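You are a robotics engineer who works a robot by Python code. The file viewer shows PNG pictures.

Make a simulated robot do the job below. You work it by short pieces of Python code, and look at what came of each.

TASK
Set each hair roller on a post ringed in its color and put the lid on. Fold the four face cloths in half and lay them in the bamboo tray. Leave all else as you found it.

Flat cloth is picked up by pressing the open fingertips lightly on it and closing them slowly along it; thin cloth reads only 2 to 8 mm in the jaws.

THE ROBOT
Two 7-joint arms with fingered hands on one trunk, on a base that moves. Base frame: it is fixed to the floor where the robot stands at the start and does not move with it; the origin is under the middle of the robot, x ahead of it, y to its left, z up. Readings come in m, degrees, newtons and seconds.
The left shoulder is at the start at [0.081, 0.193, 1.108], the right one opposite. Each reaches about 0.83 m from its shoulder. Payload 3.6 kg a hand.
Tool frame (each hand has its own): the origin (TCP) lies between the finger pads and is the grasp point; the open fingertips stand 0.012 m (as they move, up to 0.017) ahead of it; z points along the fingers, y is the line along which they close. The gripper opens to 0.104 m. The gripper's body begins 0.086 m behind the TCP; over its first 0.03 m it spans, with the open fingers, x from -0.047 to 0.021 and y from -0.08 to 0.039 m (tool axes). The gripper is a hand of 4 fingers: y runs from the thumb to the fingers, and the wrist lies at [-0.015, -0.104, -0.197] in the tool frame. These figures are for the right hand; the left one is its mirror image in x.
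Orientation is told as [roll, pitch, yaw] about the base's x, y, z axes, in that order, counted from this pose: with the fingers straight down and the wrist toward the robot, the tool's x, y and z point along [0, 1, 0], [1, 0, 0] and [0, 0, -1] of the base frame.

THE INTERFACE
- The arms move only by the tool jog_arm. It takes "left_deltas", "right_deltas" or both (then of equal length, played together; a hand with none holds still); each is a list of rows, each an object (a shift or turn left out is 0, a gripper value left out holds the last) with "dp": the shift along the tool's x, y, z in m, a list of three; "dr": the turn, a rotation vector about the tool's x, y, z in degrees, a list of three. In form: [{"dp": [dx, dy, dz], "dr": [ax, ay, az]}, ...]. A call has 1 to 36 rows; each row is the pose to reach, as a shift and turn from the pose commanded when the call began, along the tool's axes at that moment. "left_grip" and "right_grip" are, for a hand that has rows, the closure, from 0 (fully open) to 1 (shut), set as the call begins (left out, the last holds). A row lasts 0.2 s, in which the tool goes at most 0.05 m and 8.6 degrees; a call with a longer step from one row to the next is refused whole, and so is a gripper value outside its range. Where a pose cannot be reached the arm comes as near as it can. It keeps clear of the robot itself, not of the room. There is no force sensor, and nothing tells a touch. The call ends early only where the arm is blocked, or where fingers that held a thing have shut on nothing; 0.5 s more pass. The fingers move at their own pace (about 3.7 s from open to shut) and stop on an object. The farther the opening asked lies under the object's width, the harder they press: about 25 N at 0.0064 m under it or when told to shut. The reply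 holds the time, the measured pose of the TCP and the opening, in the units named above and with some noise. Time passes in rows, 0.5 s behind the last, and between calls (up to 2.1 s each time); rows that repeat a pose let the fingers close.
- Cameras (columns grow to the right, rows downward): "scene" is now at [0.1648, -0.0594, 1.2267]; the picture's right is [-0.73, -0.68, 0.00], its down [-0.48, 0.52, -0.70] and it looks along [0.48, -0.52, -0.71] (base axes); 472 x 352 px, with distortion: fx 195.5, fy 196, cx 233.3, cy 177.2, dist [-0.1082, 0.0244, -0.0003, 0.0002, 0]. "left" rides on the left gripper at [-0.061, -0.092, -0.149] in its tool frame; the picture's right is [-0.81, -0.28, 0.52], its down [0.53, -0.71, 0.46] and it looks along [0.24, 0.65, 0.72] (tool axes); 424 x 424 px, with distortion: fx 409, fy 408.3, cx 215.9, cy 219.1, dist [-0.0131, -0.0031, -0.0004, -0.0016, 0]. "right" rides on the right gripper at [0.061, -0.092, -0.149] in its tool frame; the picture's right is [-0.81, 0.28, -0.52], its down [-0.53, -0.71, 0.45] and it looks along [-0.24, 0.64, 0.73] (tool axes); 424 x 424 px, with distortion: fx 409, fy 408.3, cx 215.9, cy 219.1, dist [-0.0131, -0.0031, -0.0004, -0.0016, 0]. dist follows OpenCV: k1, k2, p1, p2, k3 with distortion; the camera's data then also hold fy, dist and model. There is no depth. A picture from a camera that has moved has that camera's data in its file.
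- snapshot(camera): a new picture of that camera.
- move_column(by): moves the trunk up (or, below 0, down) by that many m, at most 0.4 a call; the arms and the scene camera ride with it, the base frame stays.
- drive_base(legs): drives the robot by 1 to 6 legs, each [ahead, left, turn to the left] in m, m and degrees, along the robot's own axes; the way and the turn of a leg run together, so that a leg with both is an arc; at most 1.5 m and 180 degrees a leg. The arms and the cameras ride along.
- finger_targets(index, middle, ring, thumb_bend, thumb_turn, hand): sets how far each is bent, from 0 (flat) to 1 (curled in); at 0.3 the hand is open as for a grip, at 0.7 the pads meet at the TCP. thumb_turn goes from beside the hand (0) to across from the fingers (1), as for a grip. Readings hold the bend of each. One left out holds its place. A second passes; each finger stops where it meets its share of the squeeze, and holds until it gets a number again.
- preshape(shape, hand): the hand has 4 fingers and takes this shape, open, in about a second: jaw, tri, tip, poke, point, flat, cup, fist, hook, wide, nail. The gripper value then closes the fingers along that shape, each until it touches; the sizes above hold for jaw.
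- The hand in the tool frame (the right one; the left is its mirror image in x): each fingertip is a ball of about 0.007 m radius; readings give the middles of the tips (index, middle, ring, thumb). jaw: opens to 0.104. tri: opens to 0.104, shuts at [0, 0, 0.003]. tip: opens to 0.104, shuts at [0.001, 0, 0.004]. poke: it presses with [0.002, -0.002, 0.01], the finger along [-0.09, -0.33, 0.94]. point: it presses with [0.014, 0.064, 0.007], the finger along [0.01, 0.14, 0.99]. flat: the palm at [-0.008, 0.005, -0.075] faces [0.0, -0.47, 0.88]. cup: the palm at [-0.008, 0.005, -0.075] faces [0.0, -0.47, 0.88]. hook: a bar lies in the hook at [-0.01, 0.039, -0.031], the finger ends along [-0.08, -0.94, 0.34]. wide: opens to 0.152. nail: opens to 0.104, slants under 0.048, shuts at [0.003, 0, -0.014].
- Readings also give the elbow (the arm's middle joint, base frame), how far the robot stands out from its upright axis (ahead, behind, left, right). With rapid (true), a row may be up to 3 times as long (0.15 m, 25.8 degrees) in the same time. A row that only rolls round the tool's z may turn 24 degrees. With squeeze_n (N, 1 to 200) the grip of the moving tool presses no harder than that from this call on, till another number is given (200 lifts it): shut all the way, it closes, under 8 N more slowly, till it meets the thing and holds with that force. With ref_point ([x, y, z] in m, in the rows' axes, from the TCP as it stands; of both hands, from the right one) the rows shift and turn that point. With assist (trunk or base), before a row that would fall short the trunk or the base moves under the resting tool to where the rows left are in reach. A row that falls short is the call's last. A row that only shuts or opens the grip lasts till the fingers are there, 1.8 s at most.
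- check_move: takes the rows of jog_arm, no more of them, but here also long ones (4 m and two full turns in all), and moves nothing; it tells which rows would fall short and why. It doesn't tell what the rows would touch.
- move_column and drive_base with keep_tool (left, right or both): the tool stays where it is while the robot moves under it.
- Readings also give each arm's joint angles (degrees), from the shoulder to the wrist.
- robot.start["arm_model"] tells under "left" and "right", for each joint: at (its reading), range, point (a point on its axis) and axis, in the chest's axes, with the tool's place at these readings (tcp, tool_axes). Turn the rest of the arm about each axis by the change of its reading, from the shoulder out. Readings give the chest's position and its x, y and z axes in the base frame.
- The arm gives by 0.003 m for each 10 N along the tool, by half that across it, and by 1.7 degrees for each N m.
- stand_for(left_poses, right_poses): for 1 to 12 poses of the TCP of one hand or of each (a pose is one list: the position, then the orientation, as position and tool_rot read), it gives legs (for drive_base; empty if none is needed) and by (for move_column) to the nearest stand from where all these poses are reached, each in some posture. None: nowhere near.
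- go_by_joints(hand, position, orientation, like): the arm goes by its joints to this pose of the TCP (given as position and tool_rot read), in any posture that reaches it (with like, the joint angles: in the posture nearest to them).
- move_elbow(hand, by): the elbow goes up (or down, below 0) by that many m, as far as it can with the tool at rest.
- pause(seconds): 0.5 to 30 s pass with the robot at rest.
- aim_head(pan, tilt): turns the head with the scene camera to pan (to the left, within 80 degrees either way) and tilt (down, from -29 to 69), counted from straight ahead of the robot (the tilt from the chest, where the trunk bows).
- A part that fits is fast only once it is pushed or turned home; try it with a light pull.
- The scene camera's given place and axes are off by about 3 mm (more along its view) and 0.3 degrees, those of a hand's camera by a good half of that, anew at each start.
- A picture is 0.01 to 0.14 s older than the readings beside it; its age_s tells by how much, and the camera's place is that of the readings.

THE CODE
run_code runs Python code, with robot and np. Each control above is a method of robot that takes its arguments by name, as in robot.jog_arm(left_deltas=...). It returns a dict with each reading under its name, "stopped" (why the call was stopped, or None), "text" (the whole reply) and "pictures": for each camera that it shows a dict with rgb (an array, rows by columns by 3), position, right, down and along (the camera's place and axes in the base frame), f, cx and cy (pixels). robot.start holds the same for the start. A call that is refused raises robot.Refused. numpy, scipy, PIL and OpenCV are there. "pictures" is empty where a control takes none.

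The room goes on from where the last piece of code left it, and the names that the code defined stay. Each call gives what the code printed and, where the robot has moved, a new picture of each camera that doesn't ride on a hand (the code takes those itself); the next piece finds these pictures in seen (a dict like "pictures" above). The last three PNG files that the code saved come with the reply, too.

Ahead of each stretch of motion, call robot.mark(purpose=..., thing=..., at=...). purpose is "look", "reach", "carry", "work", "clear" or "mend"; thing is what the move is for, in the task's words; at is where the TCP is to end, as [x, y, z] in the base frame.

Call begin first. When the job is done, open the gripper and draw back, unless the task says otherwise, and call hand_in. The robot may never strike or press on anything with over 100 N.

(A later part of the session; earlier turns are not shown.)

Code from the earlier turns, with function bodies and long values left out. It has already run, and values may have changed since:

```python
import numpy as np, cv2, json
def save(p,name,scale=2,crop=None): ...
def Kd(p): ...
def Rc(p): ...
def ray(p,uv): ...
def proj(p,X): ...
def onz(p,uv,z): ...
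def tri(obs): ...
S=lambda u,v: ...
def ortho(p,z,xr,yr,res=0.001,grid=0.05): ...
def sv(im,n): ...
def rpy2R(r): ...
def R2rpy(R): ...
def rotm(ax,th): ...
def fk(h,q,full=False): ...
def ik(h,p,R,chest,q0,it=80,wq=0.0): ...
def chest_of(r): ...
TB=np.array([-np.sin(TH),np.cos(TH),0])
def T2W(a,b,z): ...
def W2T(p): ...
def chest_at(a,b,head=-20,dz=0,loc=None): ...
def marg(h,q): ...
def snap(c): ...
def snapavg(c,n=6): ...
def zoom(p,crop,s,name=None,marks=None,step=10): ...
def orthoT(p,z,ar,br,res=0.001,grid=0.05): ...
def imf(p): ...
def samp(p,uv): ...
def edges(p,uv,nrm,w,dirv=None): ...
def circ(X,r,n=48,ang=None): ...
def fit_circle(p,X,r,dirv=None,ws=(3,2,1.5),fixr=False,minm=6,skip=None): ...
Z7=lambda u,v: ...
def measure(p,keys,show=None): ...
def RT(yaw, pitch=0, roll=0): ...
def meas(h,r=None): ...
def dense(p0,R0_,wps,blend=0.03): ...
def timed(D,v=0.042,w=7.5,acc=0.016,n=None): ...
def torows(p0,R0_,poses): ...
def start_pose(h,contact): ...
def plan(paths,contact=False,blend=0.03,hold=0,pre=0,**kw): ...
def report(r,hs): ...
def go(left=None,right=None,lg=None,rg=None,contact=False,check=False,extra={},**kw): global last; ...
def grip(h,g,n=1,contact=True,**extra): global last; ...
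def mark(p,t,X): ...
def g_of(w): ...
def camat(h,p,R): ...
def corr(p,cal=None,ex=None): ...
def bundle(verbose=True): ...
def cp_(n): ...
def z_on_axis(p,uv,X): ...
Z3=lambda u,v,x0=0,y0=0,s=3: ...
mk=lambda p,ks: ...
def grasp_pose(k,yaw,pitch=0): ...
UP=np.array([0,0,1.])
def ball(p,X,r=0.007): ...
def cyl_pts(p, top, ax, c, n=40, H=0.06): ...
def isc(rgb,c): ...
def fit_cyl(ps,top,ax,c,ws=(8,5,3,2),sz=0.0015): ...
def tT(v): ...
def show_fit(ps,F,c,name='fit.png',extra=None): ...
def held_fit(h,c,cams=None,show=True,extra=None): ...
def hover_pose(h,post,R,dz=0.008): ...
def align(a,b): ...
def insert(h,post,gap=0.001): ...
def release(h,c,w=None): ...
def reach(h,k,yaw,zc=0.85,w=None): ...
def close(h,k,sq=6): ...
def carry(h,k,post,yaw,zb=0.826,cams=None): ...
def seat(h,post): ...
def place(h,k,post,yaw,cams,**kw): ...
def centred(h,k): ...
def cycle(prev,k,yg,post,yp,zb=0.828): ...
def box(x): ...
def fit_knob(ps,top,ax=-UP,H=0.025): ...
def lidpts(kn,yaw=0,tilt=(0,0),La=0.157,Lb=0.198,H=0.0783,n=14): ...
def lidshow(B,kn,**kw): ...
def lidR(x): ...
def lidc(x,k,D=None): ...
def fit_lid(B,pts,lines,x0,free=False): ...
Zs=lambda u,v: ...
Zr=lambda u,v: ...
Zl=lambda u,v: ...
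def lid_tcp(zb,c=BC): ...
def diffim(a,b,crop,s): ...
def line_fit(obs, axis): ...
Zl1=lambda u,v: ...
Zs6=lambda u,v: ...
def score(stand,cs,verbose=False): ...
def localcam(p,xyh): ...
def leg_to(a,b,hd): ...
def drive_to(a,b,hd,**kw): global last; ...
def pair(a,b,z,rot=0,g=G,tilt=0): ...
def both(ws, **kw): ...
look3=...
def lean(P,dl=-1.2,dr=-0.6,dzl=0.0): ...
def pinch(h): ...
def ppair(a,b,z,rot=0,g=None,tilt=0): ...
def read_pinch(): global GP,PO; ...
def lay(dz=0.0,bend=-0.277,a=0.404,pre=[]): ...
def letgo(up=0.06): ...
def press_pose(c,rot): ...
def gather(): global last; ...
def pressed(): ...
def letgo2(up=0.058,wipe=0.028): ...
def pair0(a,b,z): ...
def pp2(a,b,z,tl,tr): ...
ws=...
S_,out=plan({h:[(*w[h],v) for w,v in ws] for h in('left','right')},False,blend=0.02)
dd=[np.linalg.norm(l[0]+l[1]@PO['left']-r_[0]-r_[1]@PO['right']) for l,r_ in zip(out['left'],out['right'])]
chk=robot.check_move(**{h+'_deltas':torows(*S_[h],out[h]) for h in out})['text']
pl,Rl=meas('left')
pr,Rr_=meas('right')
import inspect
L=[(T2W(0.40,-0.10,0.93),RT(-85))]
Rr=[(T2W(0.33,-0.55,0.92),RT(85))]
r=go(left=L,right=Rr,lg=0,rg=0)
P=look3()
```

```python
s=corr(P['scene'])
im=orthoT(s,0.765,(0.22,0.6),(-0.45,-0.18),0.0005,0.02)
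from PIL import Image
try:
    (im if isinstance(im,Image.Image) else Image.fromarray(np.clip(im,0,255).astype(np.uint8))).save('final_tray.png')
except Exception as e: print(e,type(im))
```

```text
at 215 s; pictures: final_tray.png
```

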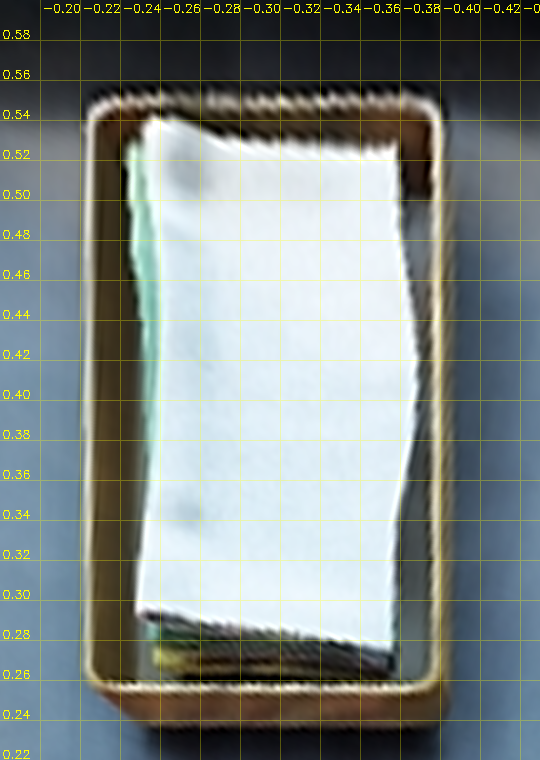

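Request:
hand_in()

```text
Handed in.
```

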